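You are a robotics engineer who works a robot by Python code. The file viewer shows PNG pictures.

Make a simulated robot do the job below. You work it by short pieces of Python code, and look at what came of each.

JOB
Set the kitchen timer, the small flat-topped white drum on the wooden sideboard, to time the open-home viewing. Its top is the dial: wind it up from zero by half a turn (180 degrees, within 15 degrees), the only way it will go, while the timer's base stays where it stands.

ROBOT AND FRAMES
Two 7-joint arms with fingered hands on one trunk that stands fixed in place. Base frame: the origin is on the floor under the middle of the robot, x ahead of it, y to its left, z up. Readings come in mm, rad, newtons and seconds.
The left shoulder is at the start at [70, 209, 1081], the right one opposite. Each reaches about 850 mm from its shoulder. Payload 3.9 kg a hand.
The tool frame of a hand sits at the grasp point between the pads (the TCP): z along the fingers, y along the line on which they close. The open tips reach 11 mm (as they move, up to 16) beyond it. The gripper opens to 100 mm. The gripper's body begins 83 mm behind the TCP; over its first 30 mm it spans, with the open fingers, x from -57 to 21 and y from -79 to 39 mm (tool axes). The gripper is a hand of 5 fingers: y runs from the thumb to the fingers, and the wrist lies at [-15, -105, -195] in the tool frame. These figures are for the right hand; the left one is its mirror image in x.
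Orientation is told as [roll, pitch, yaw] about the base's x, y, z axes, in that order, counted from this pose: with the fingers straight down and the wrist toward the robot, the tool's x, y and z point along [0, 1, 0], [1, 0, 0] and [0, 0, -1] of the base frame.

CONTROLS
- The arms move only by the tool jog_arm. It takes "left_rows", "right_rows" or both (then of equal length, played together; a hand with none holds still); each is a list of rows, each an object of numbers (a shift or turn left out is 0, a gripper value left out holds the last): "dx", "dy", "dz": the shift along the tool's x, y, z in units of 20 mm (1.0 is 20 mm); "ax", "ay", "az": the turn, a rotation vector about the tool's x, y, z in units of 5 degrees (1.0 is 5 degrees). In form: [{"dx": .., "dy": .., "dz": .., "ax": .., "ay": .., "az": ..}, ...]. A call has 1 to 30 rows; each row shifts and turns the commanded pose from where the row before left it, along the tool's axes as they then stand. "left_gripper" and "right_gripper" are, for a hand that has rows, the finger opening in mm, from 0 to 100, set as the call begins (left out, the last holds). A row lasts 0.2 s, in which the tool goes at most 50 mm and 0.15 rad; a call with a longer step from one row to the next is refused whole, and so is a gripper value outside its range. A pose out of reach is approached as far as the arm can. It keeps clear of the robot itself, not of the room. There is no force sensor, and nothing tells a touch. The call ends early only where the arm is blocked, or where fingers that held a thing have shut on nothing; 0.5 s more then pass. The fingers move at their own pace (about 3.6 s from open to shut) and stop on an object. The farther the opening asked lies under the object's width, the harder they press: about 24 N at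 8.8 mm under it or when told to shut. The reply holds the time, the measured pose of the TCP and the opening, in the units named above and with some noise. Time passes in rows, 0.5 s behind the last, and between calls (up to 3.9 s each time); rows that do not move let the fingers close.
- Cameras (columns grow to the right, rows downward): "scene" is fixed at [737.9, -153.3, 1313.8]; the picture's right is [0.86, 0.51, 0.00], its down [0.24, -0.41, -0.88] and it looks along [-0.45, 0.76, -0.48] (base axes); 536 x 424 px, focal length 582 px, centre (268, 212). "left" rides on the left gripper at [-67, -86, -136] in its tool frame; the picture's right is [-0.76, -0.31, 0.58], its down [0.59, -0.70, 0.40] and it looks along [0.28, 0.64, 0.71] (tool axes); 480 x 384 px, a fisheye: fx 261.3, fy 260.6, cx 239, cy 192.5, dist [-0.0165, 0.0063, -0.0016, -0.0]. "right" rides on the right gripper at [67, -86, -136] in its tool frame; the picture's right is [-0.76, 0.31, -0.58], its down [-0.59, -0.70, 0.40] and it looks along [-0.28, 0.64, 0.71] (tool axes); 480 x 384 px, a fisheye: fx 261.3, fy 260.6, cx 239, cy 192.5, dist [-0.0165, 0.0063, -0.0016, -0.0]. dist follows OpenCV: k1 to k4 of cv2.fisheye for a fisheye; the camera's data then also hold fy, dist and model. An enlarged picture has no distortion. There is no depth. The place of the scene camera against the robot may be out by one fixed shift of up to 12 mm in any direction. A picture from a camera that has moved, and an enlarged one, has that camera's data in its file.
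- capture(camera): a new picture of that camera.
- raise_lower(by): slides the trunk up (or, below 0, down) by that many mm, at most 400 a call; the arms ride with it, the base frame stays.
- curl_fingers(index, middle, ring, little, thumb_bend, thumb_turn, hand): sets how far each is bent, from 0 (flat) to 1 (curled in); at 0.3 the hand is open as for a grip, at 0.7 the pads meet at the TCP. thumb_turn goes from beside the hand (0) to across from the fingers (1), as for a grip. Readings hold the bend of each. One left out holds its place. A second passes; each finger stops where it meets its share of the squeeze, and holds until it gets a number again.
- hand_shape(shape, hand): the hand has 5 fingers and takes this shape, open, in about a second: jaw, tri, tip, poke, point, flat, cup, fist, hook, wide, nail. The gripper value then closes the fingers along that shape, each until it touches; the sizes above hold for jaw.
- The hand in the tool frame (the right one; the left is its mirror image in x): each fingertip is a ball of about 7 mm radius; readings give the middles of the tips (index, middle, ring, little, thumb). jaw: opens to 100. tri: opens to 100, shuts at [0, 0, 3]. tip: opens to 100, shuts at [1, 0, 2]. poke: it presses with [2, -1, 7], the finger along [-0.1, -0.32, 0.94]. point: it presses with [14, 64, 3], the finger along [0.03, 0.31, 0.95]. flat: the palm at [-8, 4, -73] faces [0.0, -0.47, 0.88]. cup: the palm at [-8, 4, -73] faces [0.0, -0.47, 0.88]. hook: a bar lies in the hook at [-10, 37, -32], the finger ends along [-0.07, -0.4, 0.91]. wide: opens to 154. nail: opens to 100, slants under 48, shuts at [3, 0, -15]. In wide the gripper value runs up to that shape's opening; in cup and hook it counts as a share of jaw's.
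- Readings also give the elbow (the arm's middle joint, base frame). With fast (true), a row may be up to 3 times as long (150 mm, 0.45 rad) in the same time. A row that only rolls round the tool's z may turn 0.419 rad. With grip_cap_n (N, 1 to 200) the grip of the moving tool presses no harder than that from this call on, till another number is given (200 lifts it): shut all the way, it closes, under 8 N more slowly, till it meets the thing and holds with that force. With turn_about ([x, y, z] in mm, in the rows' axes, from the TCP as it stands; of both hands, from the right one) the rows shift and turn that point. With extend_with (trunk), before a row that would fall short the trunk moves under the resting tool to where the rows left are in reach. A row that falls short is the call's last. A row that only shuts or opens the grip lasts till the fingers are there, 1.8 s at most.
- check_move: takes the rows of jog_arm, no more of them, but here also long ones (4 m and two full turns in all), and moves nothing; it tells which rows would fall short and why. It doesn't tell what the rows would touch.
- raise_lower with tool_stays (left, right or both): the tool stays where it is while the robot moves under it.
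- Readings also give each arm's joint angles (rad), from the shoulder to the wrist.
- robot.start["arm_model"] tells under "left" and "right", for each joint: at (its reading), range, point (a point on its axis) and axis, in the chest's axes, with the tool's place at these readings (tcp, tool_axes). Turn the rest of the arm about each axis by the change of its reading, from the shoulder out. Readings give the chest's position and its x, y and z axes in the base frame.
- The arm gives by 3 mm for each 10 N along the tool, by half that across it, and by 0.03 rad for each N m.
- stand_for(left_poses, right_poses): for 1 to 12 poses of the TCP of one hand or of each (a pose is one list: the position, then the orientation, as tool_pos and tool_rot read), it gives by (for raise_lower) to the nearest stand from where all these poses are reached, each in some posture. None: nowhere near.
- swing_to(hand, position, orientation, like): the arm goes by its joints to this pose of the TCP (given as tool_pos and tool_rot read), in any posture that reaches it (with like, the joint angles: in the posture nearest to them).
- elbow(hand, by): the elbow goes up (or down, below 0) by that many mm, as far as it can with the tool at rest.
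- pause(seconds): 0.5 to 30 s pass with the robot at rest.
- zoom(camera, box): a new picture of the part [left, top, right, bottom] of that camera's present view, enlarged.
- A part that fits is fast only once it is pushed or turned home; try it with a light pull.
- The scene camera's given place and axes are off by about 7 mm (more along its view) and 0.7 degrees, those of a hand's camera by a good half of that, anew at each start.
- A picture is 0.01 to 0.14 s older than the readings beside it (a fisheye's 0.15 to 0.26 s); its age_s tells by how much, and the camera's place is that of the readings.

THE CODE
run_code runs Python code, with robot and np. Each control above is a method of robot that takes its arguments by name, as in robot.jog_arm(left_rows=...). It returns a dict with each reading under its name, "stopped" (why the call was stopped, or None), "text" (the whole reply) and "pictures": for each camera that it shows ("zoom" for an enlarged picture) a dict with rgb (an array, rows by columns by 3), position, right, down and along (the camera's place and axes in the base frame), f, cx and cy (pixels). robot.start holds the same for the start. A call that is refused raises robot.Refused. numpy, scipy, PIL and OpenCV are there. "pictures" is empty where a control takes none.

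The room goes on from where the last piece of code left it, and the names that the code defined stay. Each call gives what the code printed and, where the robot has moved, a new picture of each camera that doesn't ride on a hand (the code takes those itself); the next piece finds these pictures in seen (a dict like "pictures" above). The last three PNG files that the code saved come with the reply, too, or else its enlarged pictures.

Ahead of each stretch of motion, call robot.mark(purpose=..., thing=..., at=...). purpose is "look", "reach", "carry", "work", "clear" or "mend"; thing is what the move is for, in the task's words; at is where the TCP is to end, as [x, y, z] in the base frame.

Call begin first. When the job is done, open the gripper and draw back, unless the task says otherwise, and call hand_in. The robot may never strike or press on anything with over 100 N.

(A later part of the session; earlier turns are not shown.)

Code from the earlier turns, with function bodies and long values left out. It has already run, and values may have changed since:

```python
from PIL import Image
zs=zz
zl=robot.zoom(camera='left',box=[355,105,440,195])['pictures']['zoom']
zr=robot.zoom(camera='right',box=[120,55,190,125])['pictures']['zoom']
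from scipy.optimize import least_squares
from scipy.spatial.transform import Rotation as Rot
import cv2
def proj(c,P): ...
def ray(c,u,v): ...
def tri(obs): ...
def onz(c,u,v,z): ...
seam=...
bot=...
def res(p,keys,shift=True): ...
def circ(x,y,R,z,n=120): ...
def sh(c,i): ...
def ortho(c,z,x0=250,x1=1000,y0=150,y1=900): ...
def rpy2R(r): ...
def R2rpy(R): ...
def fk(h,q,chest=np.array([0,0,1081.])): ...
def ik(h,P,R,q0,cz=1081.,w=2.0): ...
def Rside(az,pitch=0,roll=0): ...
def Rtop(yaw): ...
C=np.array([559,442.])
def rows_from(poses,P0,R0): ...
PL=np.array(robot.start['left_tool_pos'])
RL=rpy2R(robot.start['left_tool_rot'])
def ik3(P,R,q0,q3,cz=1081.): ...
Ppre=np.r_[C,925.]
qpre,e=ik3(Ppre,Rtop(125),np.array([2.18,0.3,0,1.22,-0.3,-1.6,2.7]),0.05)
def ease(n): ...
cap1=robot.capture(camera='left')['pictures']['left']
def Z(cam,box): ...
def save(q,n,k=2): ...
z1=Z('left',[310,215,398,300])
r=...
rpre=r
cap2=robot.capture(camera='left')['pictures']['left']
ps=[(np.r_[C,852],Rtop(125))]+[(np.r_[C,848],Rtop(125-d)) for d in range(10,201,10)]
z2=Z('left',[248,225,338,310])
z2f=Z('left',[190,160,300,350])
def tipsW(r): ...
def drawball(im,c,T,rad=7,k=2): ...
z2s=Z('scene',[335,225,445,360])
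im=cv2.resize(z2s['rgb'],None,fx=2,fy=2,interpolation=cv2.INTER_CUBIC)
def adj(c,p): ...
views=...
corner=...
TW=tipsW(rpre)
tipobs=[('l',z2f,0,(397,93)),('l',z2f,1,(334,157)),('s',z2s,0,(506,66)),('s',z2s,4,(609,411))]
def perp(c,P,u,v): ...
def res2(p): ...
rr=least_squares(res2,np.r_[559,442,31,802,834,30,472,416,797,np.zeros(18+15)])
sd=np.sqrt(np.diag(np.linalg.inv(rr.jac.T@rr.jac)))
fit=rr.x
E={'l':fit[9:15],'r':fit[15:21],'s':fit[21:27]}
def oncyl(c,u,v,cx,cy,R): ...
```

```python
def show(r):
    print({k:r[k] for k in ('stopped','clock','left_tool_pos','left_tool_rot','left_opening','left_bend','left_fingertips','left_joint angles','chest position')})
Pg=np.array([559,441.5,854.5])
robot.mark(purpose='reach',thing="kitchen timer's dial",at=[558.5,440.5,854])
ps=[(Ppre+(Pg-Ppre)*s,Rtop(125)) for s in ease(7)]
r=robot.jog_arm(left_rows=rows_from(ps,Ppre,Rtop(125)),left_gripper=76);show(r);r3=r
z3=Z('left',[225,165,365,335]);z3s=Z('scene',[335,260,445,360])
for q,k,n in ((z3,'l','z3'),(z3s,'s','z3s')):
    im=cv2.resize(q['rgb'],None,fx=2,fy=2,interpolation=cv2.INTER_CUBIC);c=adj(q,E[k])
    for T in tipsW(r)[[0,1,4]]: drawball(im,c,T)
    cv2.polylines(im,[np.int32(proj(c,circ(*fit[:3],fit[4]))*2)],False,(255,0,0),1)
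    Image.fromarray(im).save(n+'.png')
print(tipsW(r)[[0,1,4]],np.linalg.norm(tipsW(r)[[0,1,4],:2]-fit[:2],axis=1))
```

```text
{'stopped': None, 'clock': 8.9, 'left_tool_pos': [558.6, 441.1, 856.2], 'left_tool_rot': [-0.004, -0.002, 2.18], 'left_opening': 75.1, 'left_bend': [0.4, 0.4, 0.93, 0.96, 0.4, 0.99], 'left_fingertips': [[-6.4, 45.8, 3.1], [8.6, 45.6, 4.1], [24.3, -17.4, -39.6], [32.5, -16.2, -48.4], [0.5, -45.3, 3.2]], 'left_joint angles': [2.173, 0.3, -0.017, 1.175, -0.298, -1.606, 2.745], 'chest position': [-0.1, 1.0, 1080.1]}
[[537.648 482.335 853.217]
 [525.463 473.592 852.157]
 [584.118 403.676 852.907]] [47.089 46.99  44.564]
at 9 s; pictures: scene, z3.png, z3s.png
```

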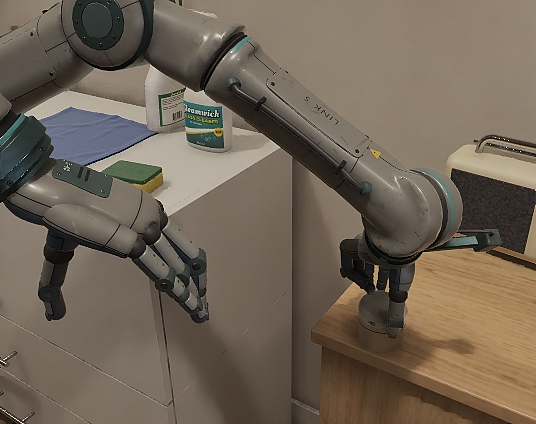

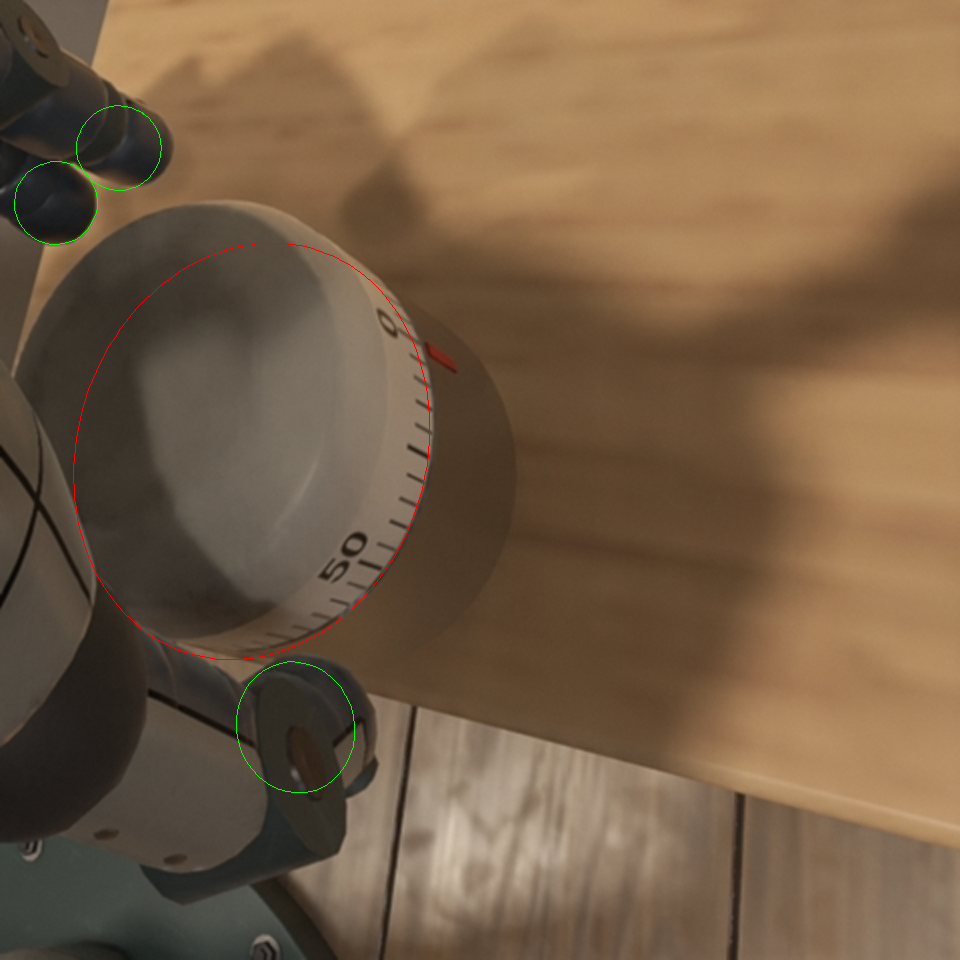

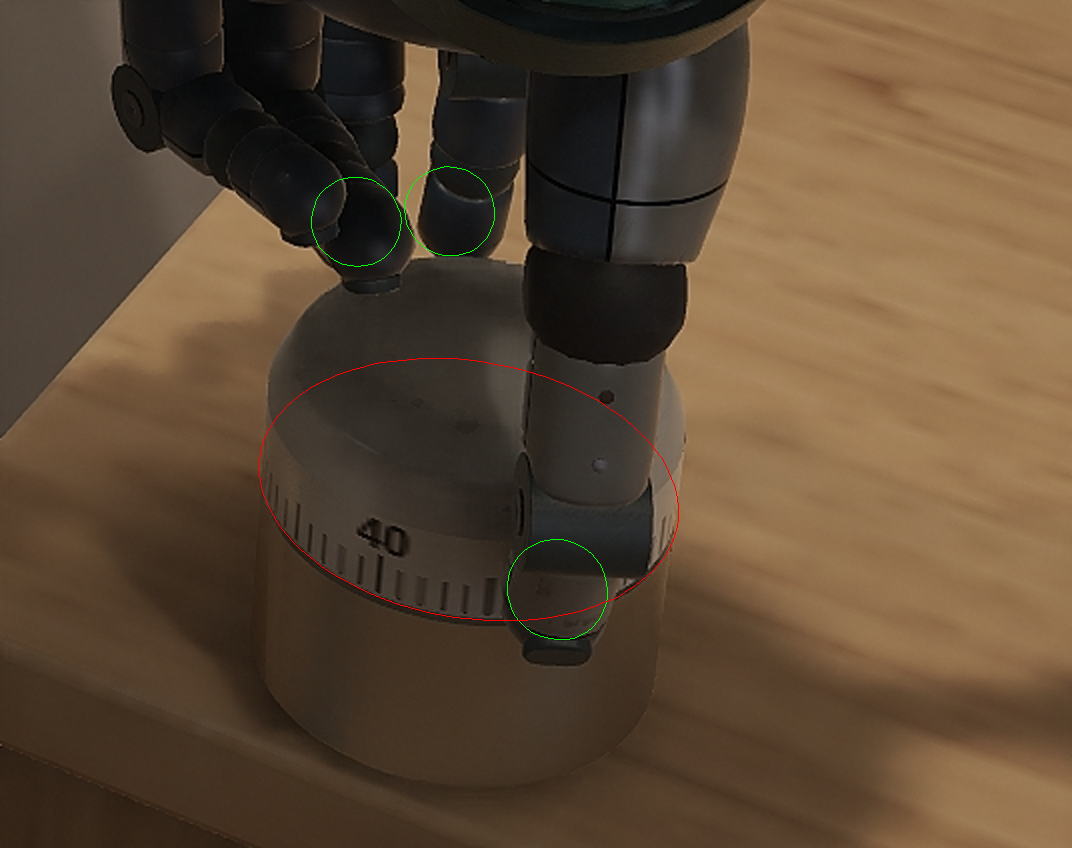

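```python
Pg2=np.array([559.2,440.4,848.2])
robot.mark(purpose='reach',thing="kitchen timer's dial",at=[558.5,440,849.5])
r=robot.jog_arm(left_rows=rows_from([(Pg2,Rtop(125))],Pg,Rtop(125))+[{}]*4,left_gripper=50);show(r);r4=r
def look(r,tag,boxl=[225,165,365,335]):
    a=Z('left',boxl);b=Z('scene',[340,275,430,365])
    for q,k,n in ((a,'l',tag+'l'),(b,'s',tag+'s')):
        im=cv2.resize(q['rgb'],None,fx=2,fy=2,interpolation=cv2.INTER_CUBIC);c=adj(q,E[k])
        im=np.uint8(255*(im/255.)**0.7)
        for T in tipsW(r)[[0,1,4]]: drawball(im,c,T)
        for p in proj(c,circ(*fit[:3],fit[4],61))*2: cv2.circle(im,(int(p[0]),int(p[1])),1,(255,0,0),-1)
        Image.fromarray(im).save(n+'.png')
    print(tipsW(r)[[0,1,4]],np.linalg.norm(tipsW(r)[[0,1,4],:2]-fit[:2],axis=1))
    return a,b
z4,z4s=look(r,'z4',[215,150,355,320])
```

```text
{'stopped': None, 'clock': 10.3, 'left_tool_pos': [558.2, 441.6, 848.4], 'left_tool_rot': [-0.004, 0.0, 2.18], 'left_opening': 53.5, 'left_bend': [0.49, 0.49, 0.98, 1.0, 0.49, 1.0], 'left_fingertips': [[-9.1, 32.6, 4.1], [9.6, 33.8, 3.3], [23.2, -18.8, -47.4], [30.9, -18.0, -58.4], [-0.5, -35.3, 2.7]], 'left_joint angles': [2.159, 0.298, -0.017, 1.171, -0.3, -1.592, 2.745], 'chest position': [-0.2, 0.8, 1080.2]}
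[[547.022 473.552 844.336]
 [530.997 463.834 845.062]
 [578.818 412.943 845.702]] [35.371 36.264 33.954]
at 10 s; pictures: scene, z4l.png, z4s.png
```

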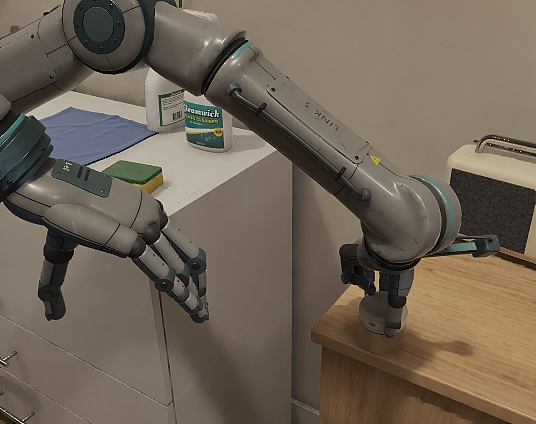

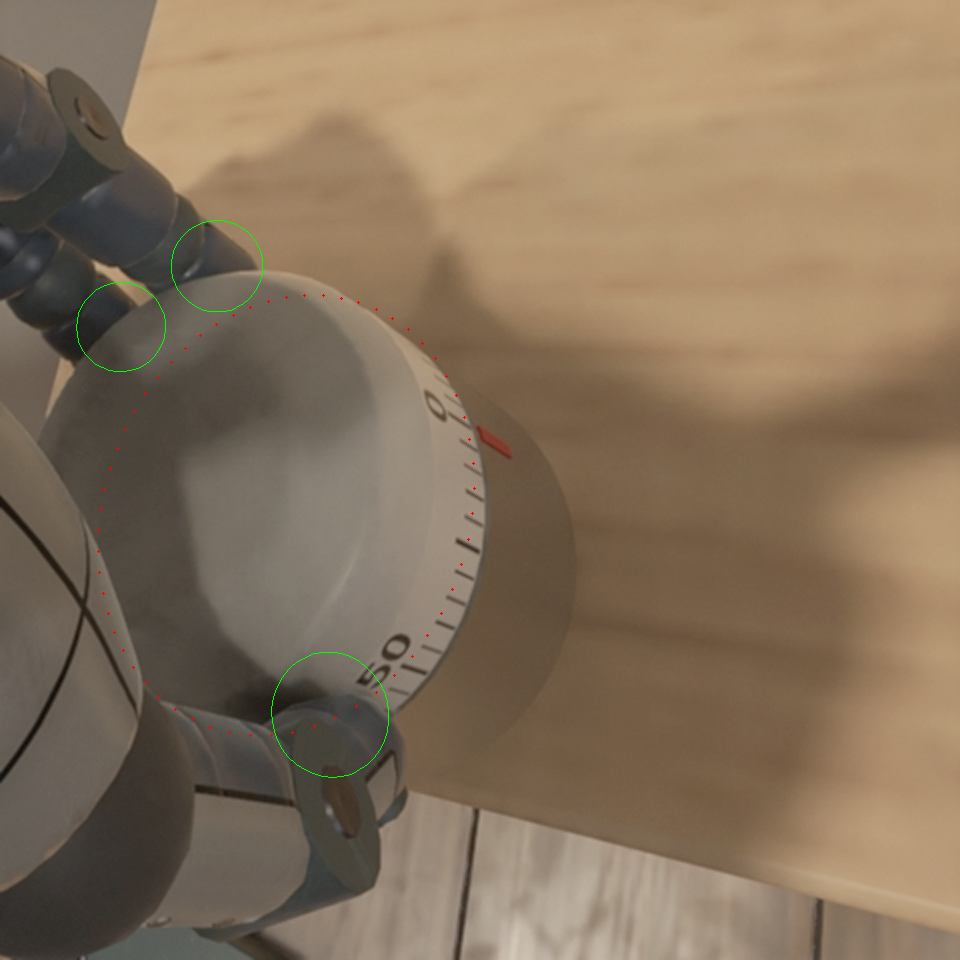

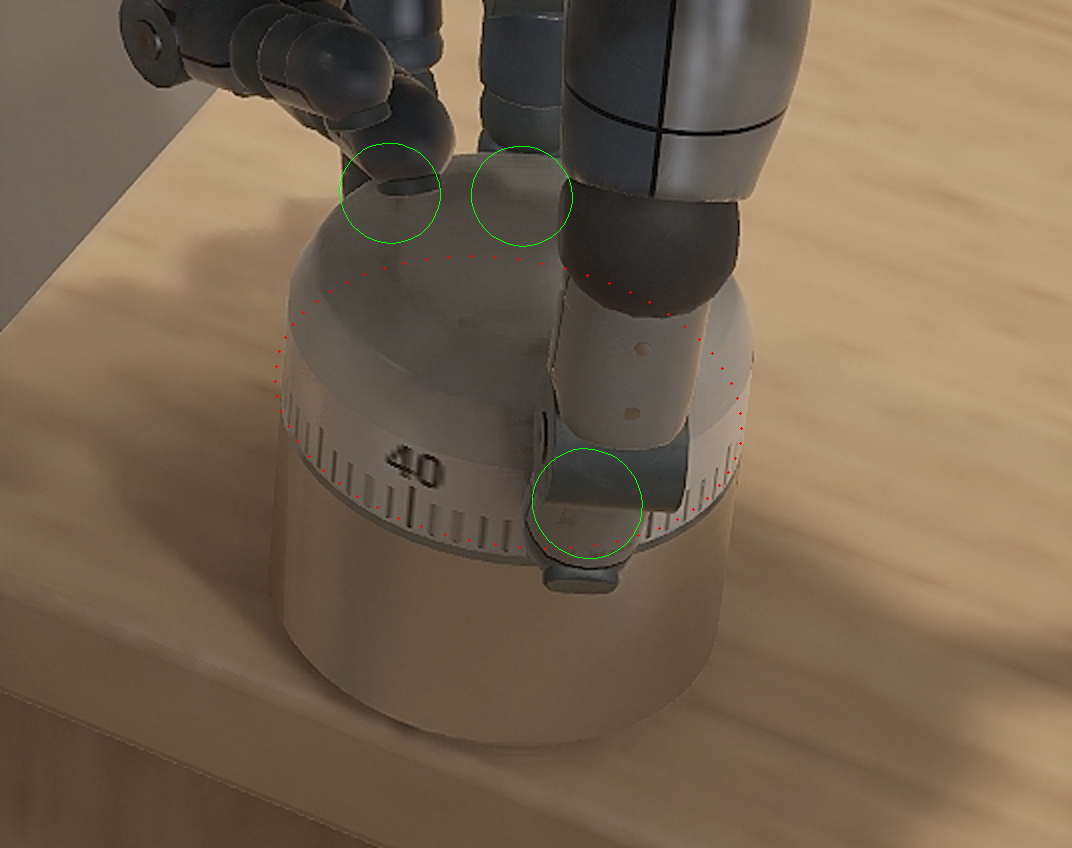

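```python
piv=np.array([559.2,439.6,0])
def wind(d,z):
    Rz=Rot.from_euler('z',-d,degrees=True).as_matrix()
    P=piv+Rz@(Pg2-piv);P[2]=z
    return P,Rtop(125-d)
zp=Pg2[2]-4
robot.mark(purpose='work',thing="kitchen timer's dial",at=[559,440,846])
ps=[wind(0,zp+2),wind(0,zp)]+[wind(d,zp) for d in (3,8,13,16)]
r=robot.jog_arm(left_rows=rows_from(ps,Pg2,Rtop(125)));show(r);r5=r;cur=ps[-1]
z5,z5s=look(r,'z5',[215,150,355,320])
```

```text
{'stopped': None, 'clock': 12.0, 'left_tool_pos': [559.6, 440.3, 847.6], 'left_tool_rot': [-0.002, -0.003, 1.907], 'left_opening': 54.2, 'left_bend': [0.49, 0.49, 1.0, 1.0, 0.48, 1.0], 'left_fingertips': [[-9.1, 32.6, 4.1], [9.6, 33.8, 3.3], [23.1, -19.1, -55.1], [31.5, -17.4, -63.2], [-0.5, -35.3, 2.7]], 'left_joint angles': [2.251, 0.307, -0.024, 1.344, -0.536, -1.37, 2.553], 'chest position': [-0.2, -1.1, 1082.0]}
[[557.439 474.091 843.616]
 [539.39  469.052 844.382]
 [571.72  407.151 844.795]] [34.051 34.661 35.505]
at 12 s; pictures: scene, z5l.png, z5s.png
```

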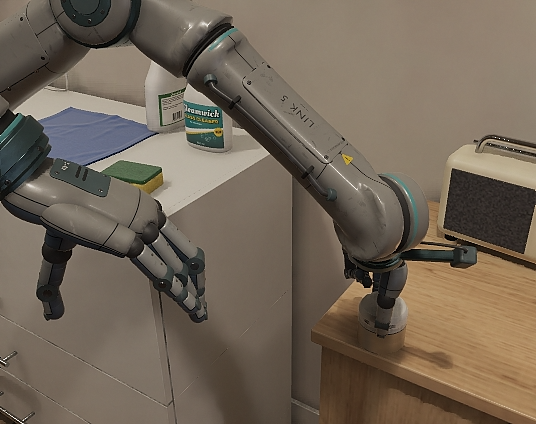

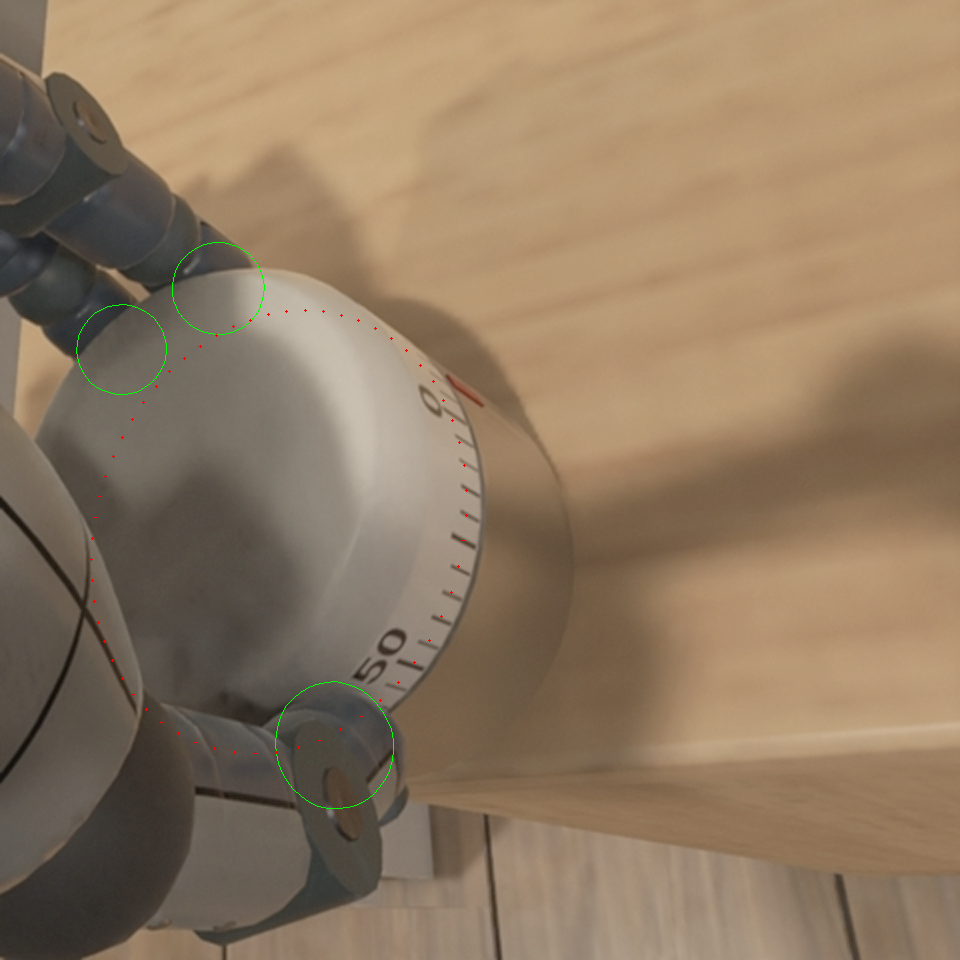

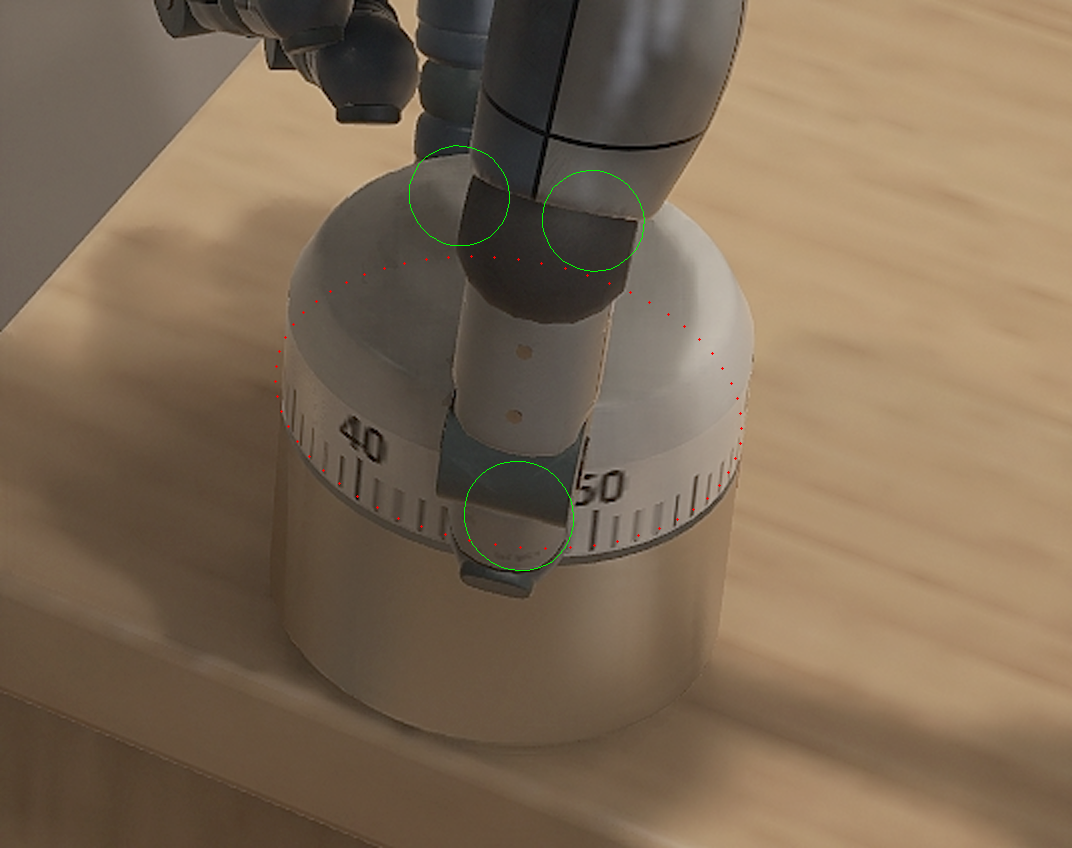

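```python
z5p=Z('left',[272,205,312,250]);save(z5p,'z5p')
def fitc(c,pts,z=fit[4],R=fit[2]):
    P=np.array([onz(c,u/2,v/2,z)[:2] for u,v in pts])
    return least_squares(lambda p:np.linalg.norm(P-p,axis=1)-R,fit[:2]).x
for q,sm,pt,t55 in ((z4,[(440,360),(474,430),(486,500),(479,560),(455,632),(425,677),(398,710)],(495,442),(478,551)),(z5,[(440,365),(470,425),(483,500),(476,555),(452,627),(422,672),(392,707)],(465,390),(474,545))):
    c=adj(q,E['l']);cc=fitc(c,sm);print(cc,'pointer',oncyl(c,pt[0]/2,pt[1]/2,*cc,fit[2]+.4),'55',oncyl(c,t55[0]/2,t55[1]/2,*cc,fit[2]))
for q,sm,t in ((zs,seam['s'],(409,518)),(z4s,[(285,432),(320,480),(366,513),(410,535),(480,556),(660,540),(705,513),(732,482)],(411,529)),(z5s,[(285,432),(320,479),(358,507),(420,539),(595,557),(660,541),(705,514),(734,482)],(358,500))):
    c=adj(q,E['s']);cc=fitc(c,sm);print(cc,'40',oncyl(c,t[0]/2,t[1]/2,*cc,fit[2]))
```

```text
[560.438 437.788] pointer (24.6, 831.0) 55 (-4.8, 837.5)
[560.573 439.818] pointer (22.7, 832.3) 55 (-20.0, 837.7)
[558.173 439.827] 40 (-92.8, 837.1)
[559.373 437.695] 40 (-92.9, 837.2)
[559.476 437.812] 40 (-108.3, 837.5)
at 12 s; pictures: z5p.png
```

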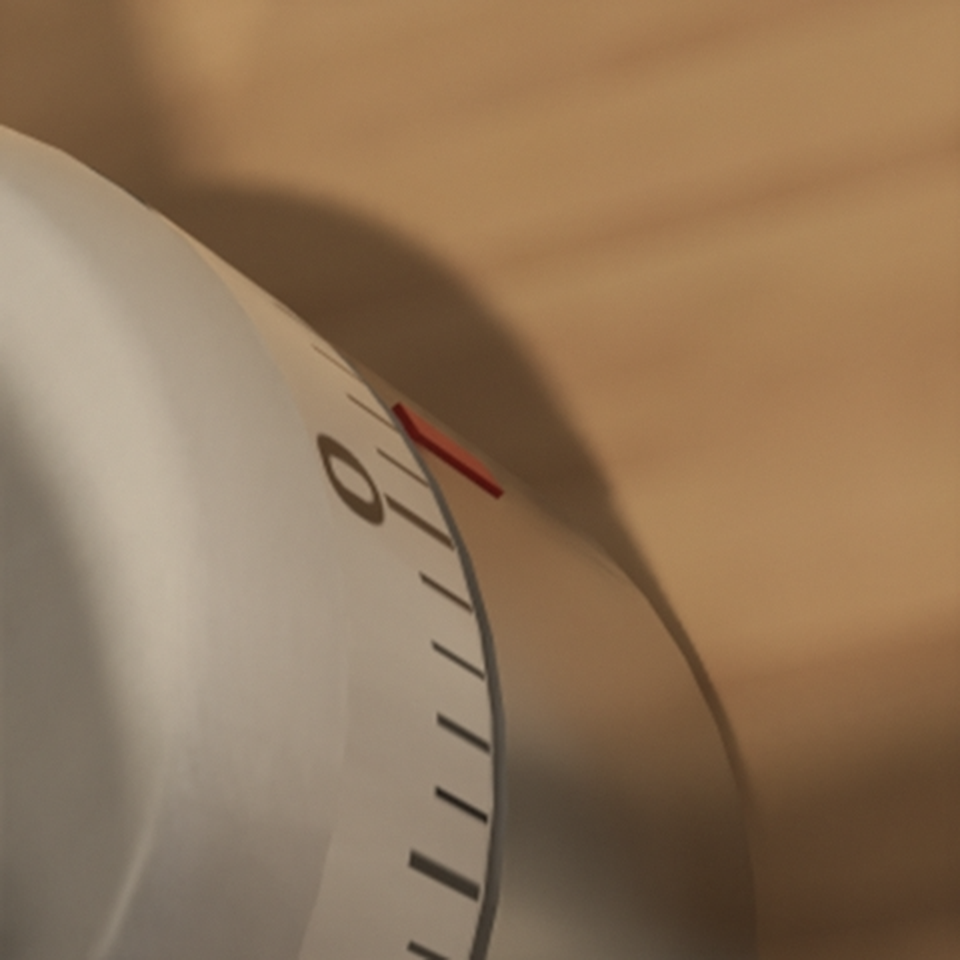

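```python
def unwrap(q,k,cc,a0=-40,a1=50,R=fit[2],zlo=815,zhi=853,s=12):
    c=adj(q,E[k]);A,Zz=np.meshgrid(np.radians(np.arange(a0,a1,1/s)),np.arange(zhi,zlo,-0.15))
    uv=proj(c,np.c_[cc[0]+R*np.cos(A).ravel(),cc[1]+R*np.sin(A).ravel(),Zz.ravel()]).astype(np.float32)
    im=cv2.remap(q['rgb'],uv[:,0].reshape(A.shape),uv[:,1].reshape(A.shape),cv2.INTER_CUBIC)
    im=np.uint8(255*(im/255.)**0.7)
    for a in range(a0,a1,10):
        cv2.line(im,((a-a0)*s,0),((a-a0)*s,14),(0,0,255),1);cv2.putText(im,str(a),((a-a0)*s+2,14),0,0.45,(0,0,255))
    return im
c2=fitc(adj(z2,E['l']),views[3][3])
c5=fitc(adj(z5p,E['l']),[(360,370),(400,428),(432,486),(459,548),(478,610),(491,680),(497,750),(495,822),(487,898)]);print(c2,c5)
Image.fromarray(np.vstack([unwrap(z2,'l',c2),unwrap(z4,'l',[560.438,437.788]),unwrap(z5,'l',[560.573,439.818]),unwrap(z5p,'l',c5)])).save('u.png')
```

```text
[558.677 439.507] [560.37  439.548]
at 12 s; pictures: u.png
```

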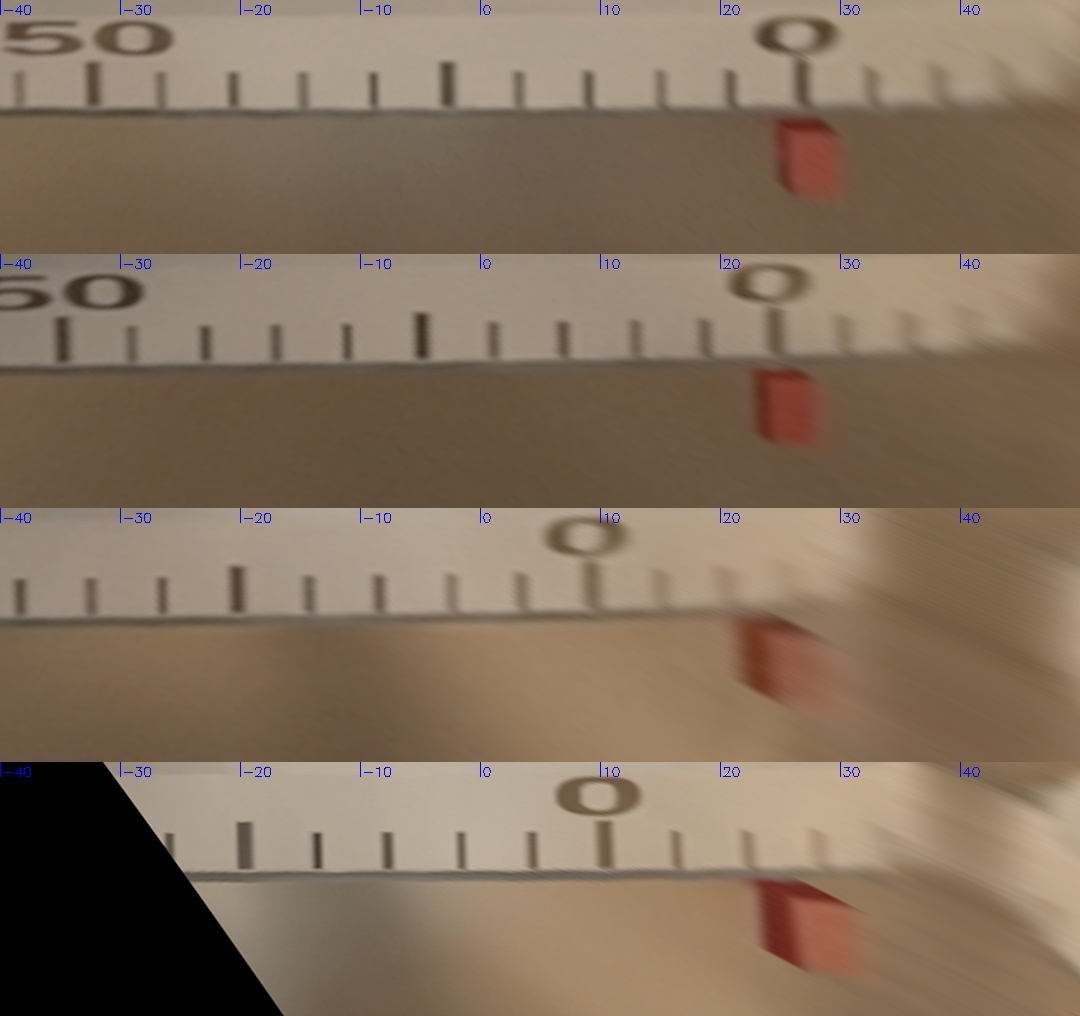

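```python
A0=np.c_[cap0_left['right'],cap0_left['down'],cap0_left['along']]
Mrot=RL.T@A0;Mpos=RL.T@(cap0_left['position']-PL);print(Mpos)
def toolof(c):
    R=np.c_[c['right'],c['down'],c['along']]@Mrot.T;return c['position']-R@np.array([-67,-86,-136.]),R
for q,r_,cc in ((z2,rpre,c2),(z4,r4,[560.438,437.788]),(z5,r5,[560.573,439.818]),(z5p,r5,c5)):
    P,R=toolof(q);print(P,r_['left_tool_pos'],'axis in tool',R.T@(np.r_[cc,fit[4]]-P))
def fit3(q,ticks):
    c=adj(q,E['l'])
    def f(p):
        o=[]
        for m,(u,v) in ticks.items():
            a=np.radians(p[3]+6*m);o+=list(perp(c,np.array([p[0]+fit[2]*np.cos(a),p[1]+fit[2]*np.sin(a),p[2]+.8]),u/2,v/2))
        return o
    p=least_squares(f,[559,439,836,20]).x;P,R=toolof(q);return p,R.T@(p[:3]-P)
print(fit3(z4,{60:(470,427),55:(478,551),50:(423,675)}))
print(fit3(z5,{60:(466,421),55:(474,545),50:(419,670)}))
```

```text
[ -66.295  -85.9   -133.552]
[560.205 440.714 922.625] [558.5, 440.1, 924.5] axis in tool [ 2.271 -0.071 86.435]
[558.489 438.96  846.903] [558.2, 441.6, 848.4] axis in tool [-0.89  -2.065 10.732]
[559.475 441.056 846.844] [559.6, 440.3, 847.6] axis in tool [-0.585 -1.556 10.666]
[559.475 441.056 846.844] [559.6, 440.3, 847.6] axis in tool [-0.304 -1.745 10.664]
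(array([561.04 , 437.187, 838.072,  25.649]), array([-1.042, -2.906,  8.837]))
(array([561.571, 438.937, 839.37 ,   9.992]), array([-1.25 , -2.71 ,  7.473]))
at 12 s; pictures: none, as the robot has not moved
```

```python
off=np.array([-0.5,-1.8,0]);piv2=cur[0]+cur[1]@off
def wind2(d,z):
    R=Rtop(125-d);P=piv2-R@off;P[2]=z;return P,R
robot.mark(purpose='work',thing="kitchen timer's dial",at=[560,438,846])
ds=[20,27]+list(range(35,108,8))+[112]
ps=[wind2(d,zp-min(1.3,0.65*(i+1))) for i,d in enumerate(ds)]
r=robot.jog_arm(left_rows=rows_from(ps,*cur));show(r);r6=r;cur=ps[-1]
z6,z6s=look(r,'z6',[215,150,355,320])
```

```text
{'stopped': None, 'clock': 15.1, 'left_tool_pos': [562.3, 440.5, 847.9], 'left_tool_rot': [0.003, -0.006, 0.229], 'left_opening': 54.2, 'left_bend': [0.49, 0.49, 1.0, 1.0, 0.48, 1.0], 'left_fingertips': [[-7.7, 33.6, 3.5], [9.6, 33.8, 3.3], [23.1, -19.1, -55.1], [31.5, -17.4, -63.2], [0.0, -37.2, 3.0]], 'left_joint angles': [2.686, 0.892, -0.094, 1.751, -1.433, -0.426, 0.927], 'chest position': [-0.5, -1.0, 1081.6]}
[[596.788 440.643 844.579]
 [593.055 457.536 844.832]
 [526.087 432.068 844.677]] [38.418 38.838 33.26 ]
at 15 s; pictures: scene, z6l.png, z6s.png
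```

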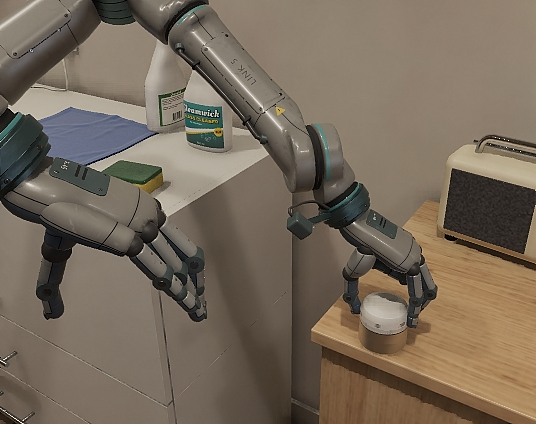

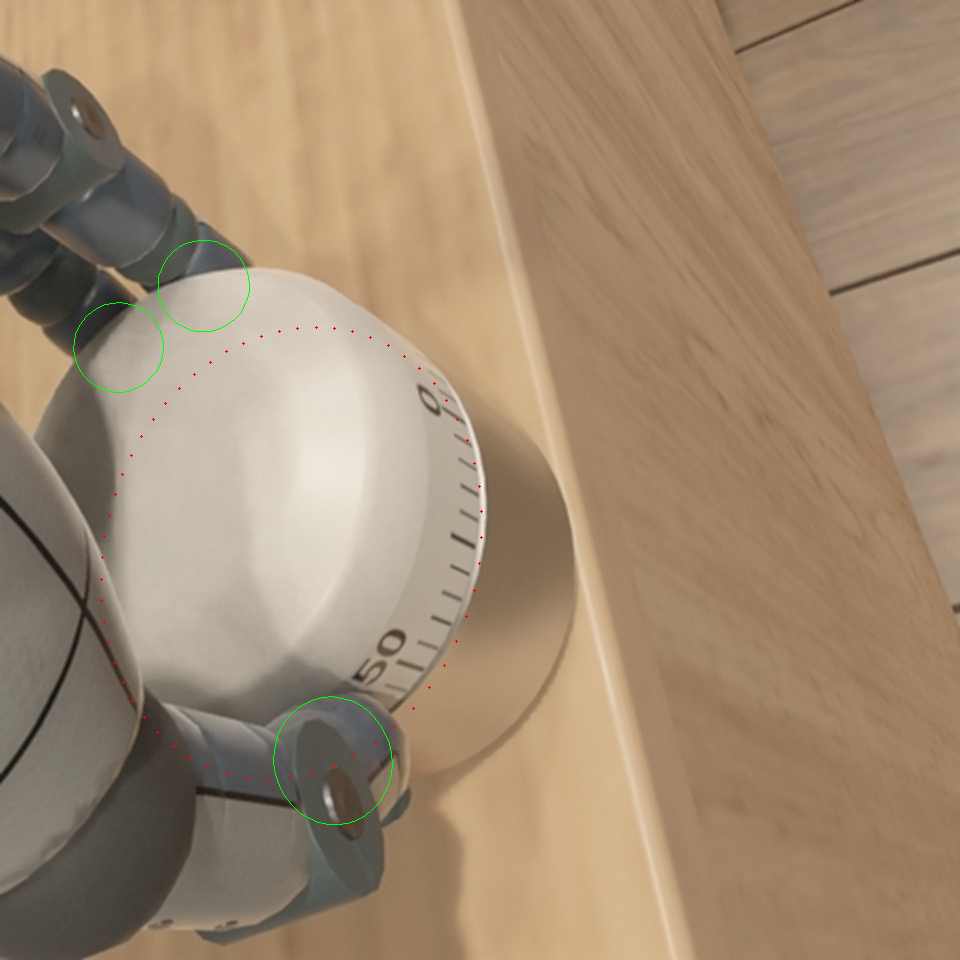

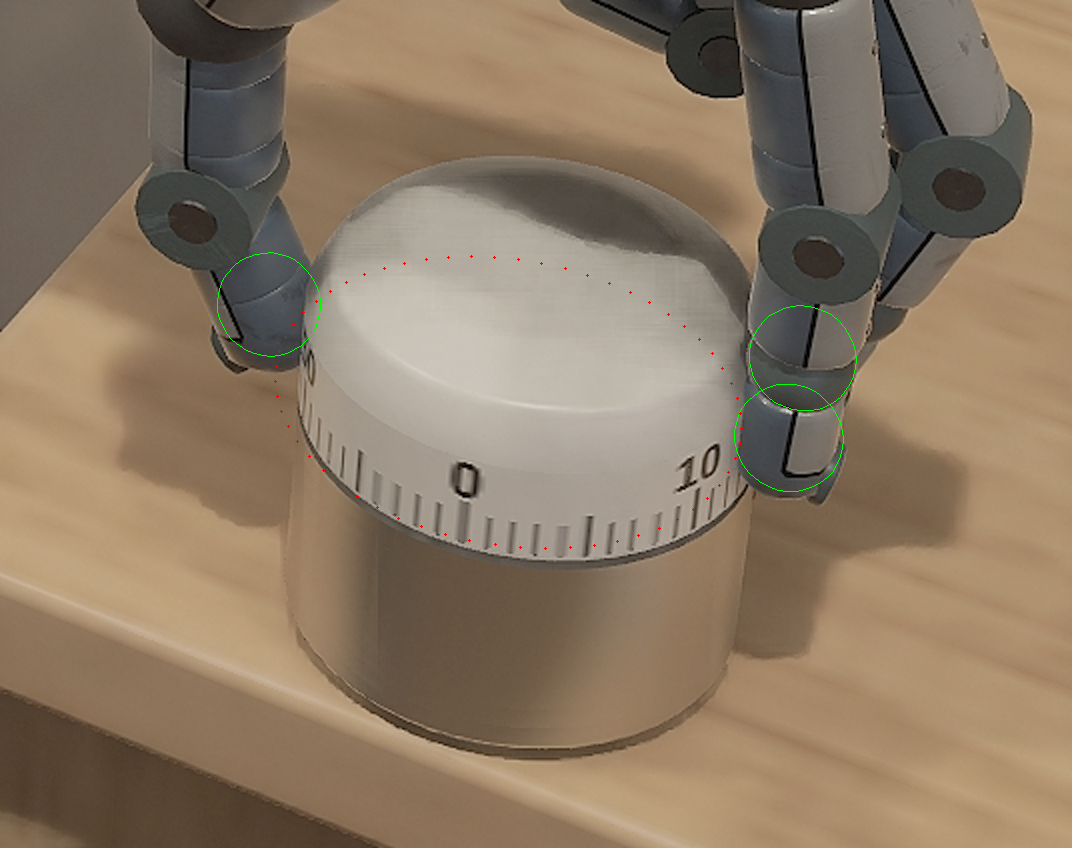

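```python
c=adj(z6s,E['s']);cc=fitc(c,[(302,440),(330,475),(360,499),(410,529),(465,549),(540,561),(590,561),(650,552),(700,532),(740,495)]);a=oncyl(c,465/2,542/2,*cc,fit[2]);print(cc,a,'turned',27.1-a[0])
robot.mark(purpose='work',thing="kitchen timer's dial",at=[560,437,846])
ds=[116,123]+list(range(131,172,8))+[178,182]
ps=[]
for i,d in enumerate(ds):
    P,R=wind2(d,zp-1.3);ps.append((P+np.array([-0.8,0.8,0])*(i+1)/len(ds),R))
rows=rows_from(ps,*cur)
ck=robot.check_move(left_rows=rows);print(ck['text'])
if ck['text'].startswith('every'):
    r=robot.jog_arm(left_rows=rows);show(r);r7=r;cur=ps[-1]
    z7,z7s=look(r,'z7',[215,150,355,320])
```

```text
[561.361 438.573] (-83.5, 837.3) turned 110.6
every row is in reach
left fingertips at the last pose, as now bent (base frame): [[574.0, 406.0, 839.0], [587.0, 416.0, 839.0], [571.0, 467.0, 898.0], [579.0, 471.0, 906.0], [542.0, 470.0, 840.0]]
{'stopped': None, 'clock': 17.6, 'left_tool_pos': [562.9, 438.2, 847.7], 'left_tool_rot': [0.004, -0.001, -0.995], 'left_opening': 53.4, 'left_bend': [0.49, 0.49, 1.0, 1.0, 0.48, 1.0], 'left_fingertips': [[-9.1, 33.8, 4.1], [9.6, 33.8, 3.3], [23.1, -19.1, -55.1], [31.5, -17.4, -63.2], [0.2, -36.0, 2.3]], 'left_joint angles': [2.089, 1.152, 0.674, 1.166, -0.188, -1.264, -1.042], 'chest position': [0.1, -1.1, 1081.6]}
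[[573.688 404.9   843.597]
 [589.369 415.082 844.472]
 [543.475 468.507 845.365]] [38.342 39.802 32.12 ]
at 18 s; pictures: scene, z7l.png, z7s.png
```

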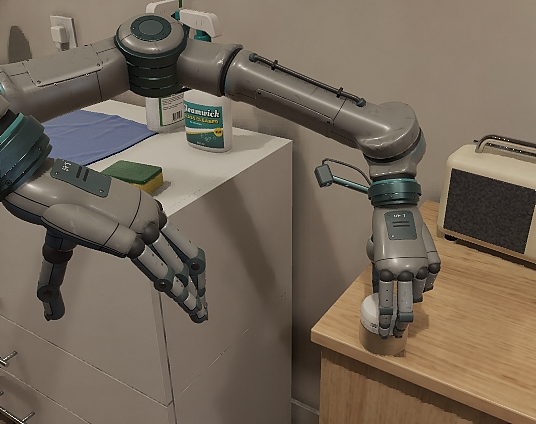

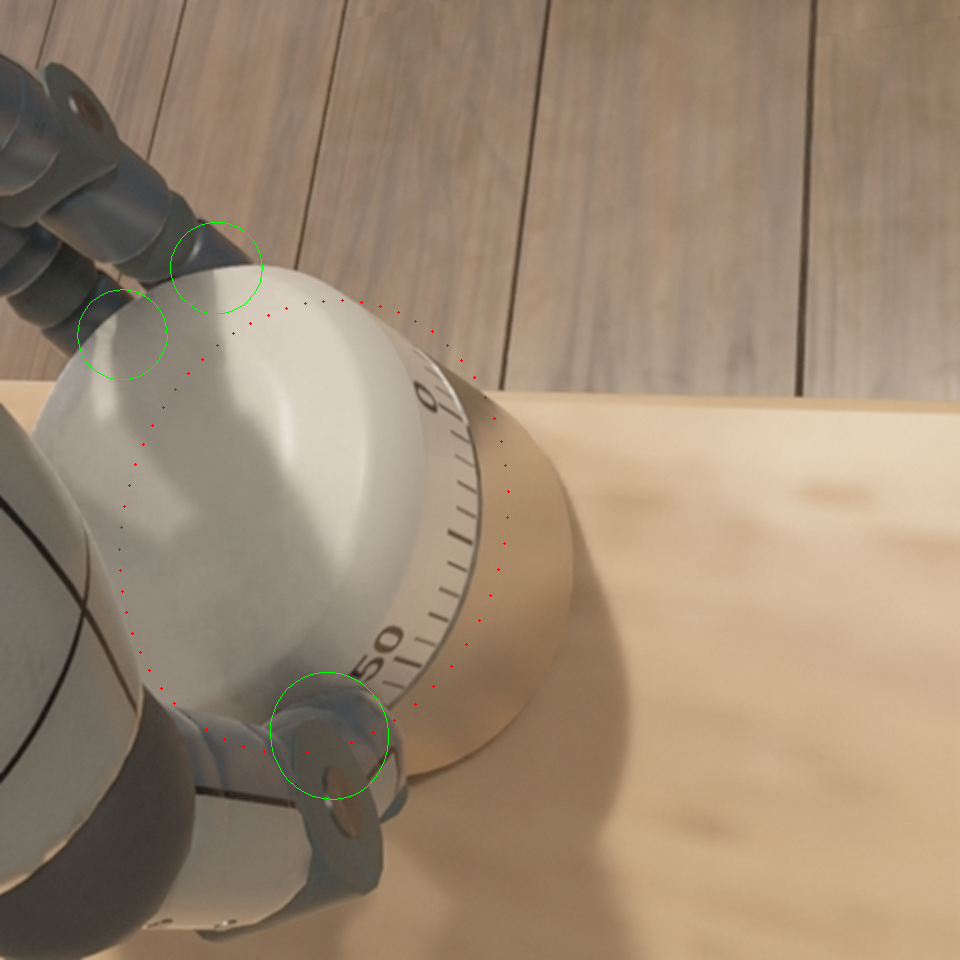

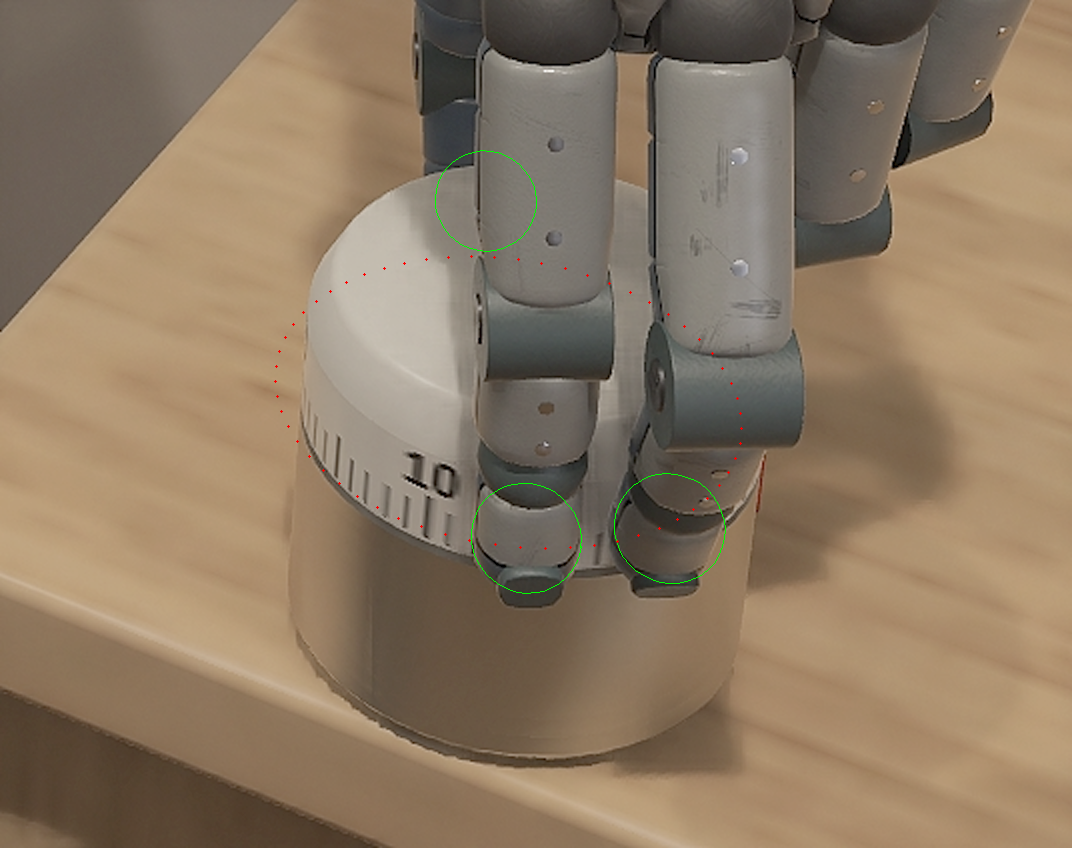

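```python
zz7=[Z('scene',[385,310,425,350]) for i in range(3)]
q=dict(zz7[0]);q['rgb']=np.uint8(np.mean([a['rgb'] for a in zz7],axis=0));z7p=q
c=adj(z7s,E['s'])
cc7=fitc(c,[(302,440),(318,467),(338,488),(382,523),(428,548),(465,561),(595,573),(735,517)])
cb7=fitc(c,[(297,630),(335,683),(400,725),(480,750),(560,754),(640,737),(700,700)],z=fit[3],R=fit[2]-.3)
cb0=fitc(adj(zs,E['s']),bot['s'],z=fit[3],R=fit[2]-.3)
a=oncyl(c,428/2,540/2,*cc7,fit[2]);print(cc7,cb7,cb0,a,'dial turned',87.1-a[0])
print('pointer z from z2:',[oncyl(adj(z2,E['l']),u/2,v/2,*c2,fit[2]+0.7) for u,v in ((738,322),(743,340),(766,346),(770,363))])
im=cv2.resize(q['rgb'],None,fx=2,fy=2,interpolation=cv2.INTER_CUBIC);c=adj(q,E['s'])
for az in (25,20,15,10,5,0):
    t=np.radians(az);uv=proj(c,[[cc7[0]+32*np.cos(t),cc7[1]+32*np.sin(t),z] for z in (835,826)])*2;print(az,uv.round(0).tolist())
Image.fromarray(im).save('z7p.png')
def crop(q): return cv2.resize(q['rgb'][190:290,340:400],None,fx=6,fy=6,interpolation=cv2.INTER_CUBIC)
Image.fromarray(np.hstack([crop(x) for x in (zs,z5s,z6s,z7s)])).save('cmp.png')
```

```text
[562.675 436.632] [562.067 437.8  ] [558.299 439.597] (-93.9, 837.3) dial turned 181.0
pointer z from z2: [(28.6, 833.4), (25.0, 834.4), (27.4, 826.0), (23.8, 827.2)]
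25 [[631.0, 254.0], [614.0, 371.0]]
20 [[634.0, 283.0], [617.0, 401.0]]
15 [[633.0, 312.0], [617.0, 430.0]]
10 [[628.0, 341.0], [611.0, 459.0]]
5 [[619.0, 369.0], [602.0, 488.0]]
0 [[606.0, 396.0], [589.0, 515.0]]
at 18 s; pictures: z7p.png, cmp.png
```

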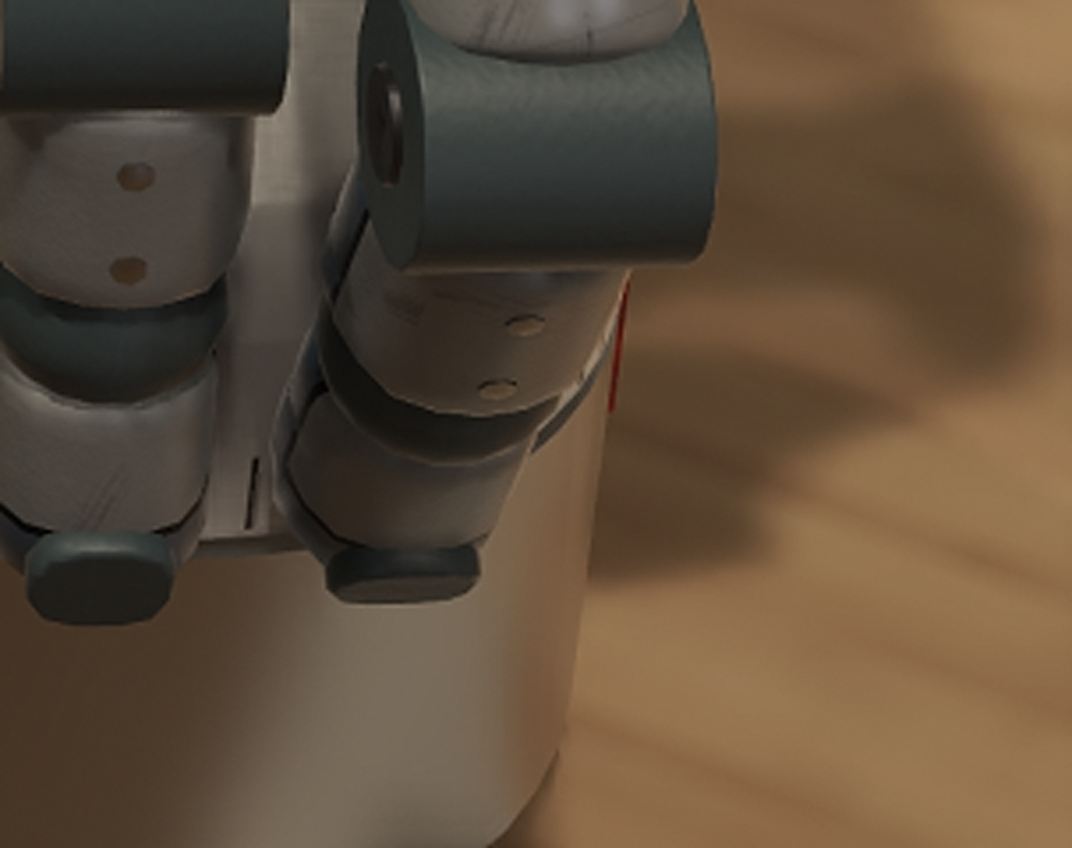

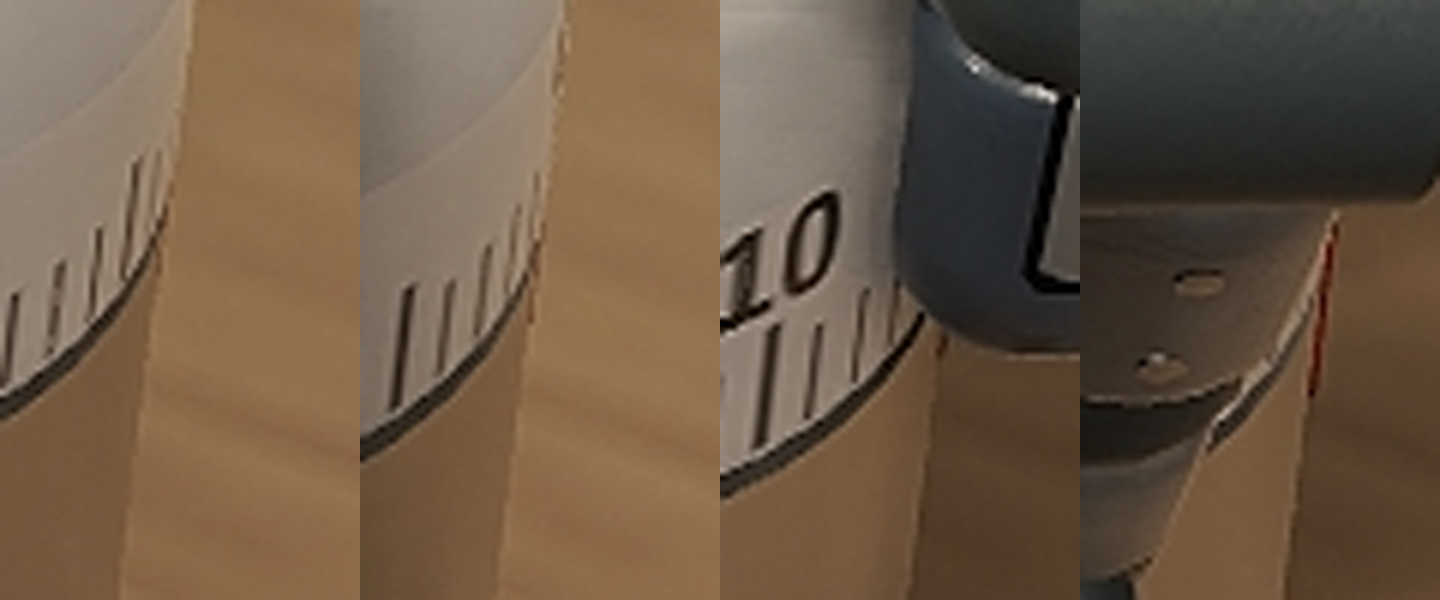

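```python
robot.mark(purpose='work',thing="kitchen timer's dial",at=[560,439,847])
ps=[]
for d,s in ((184,0.7),(187.5,1)):
    P,R=wind2(d,zp-1.3);ps.append((P+np.array([-0.8,0.8,0])+s*np.array([-1.2,1.2,0]),R))
r=robot.jog_arm(left_rows=rows_from(ps,*cur));show(r);r8=r;cur=ps[-1]
z8,z8s=look(r,'z8',[215,150,355,320])
z8p=Z('scene',[385,310,425,350]);save(z8p,'z8p')
```

```text
{'stopped': None, 'clock': 18.5, 'left_tool_pos': [561.8, 437.9, 847.6], 'left_tool_rot': [0.006, -0.008, -1.09], 'left_opening': 54.4, 'left_bend': [0.48, 0.49, 1.0, 1.0, 0.48, 1.0], 'left_fingertips': [[-9.1, 33.8, 4.1], [8.7, 33.6, 4.4], [23.1, -19.1, -55.1], [31.5, -17.4, -63.2], [0.2, -36.0, 2.3]], 'left_joint angles': [2.039, 1.121, 0.705, 1.1, -0.117, -1.354, -1.119], 'chest position': [0.0, -1.4, 1081.6]}
[[569.401 403.706 843.716]
 [585.092 412.115 843.521]
 [545.349 469.9   845.013]] [37.982 38.656 32.566]
at 19 s; pictures: scene, z8l.png, z8s.png, z8p.png
```

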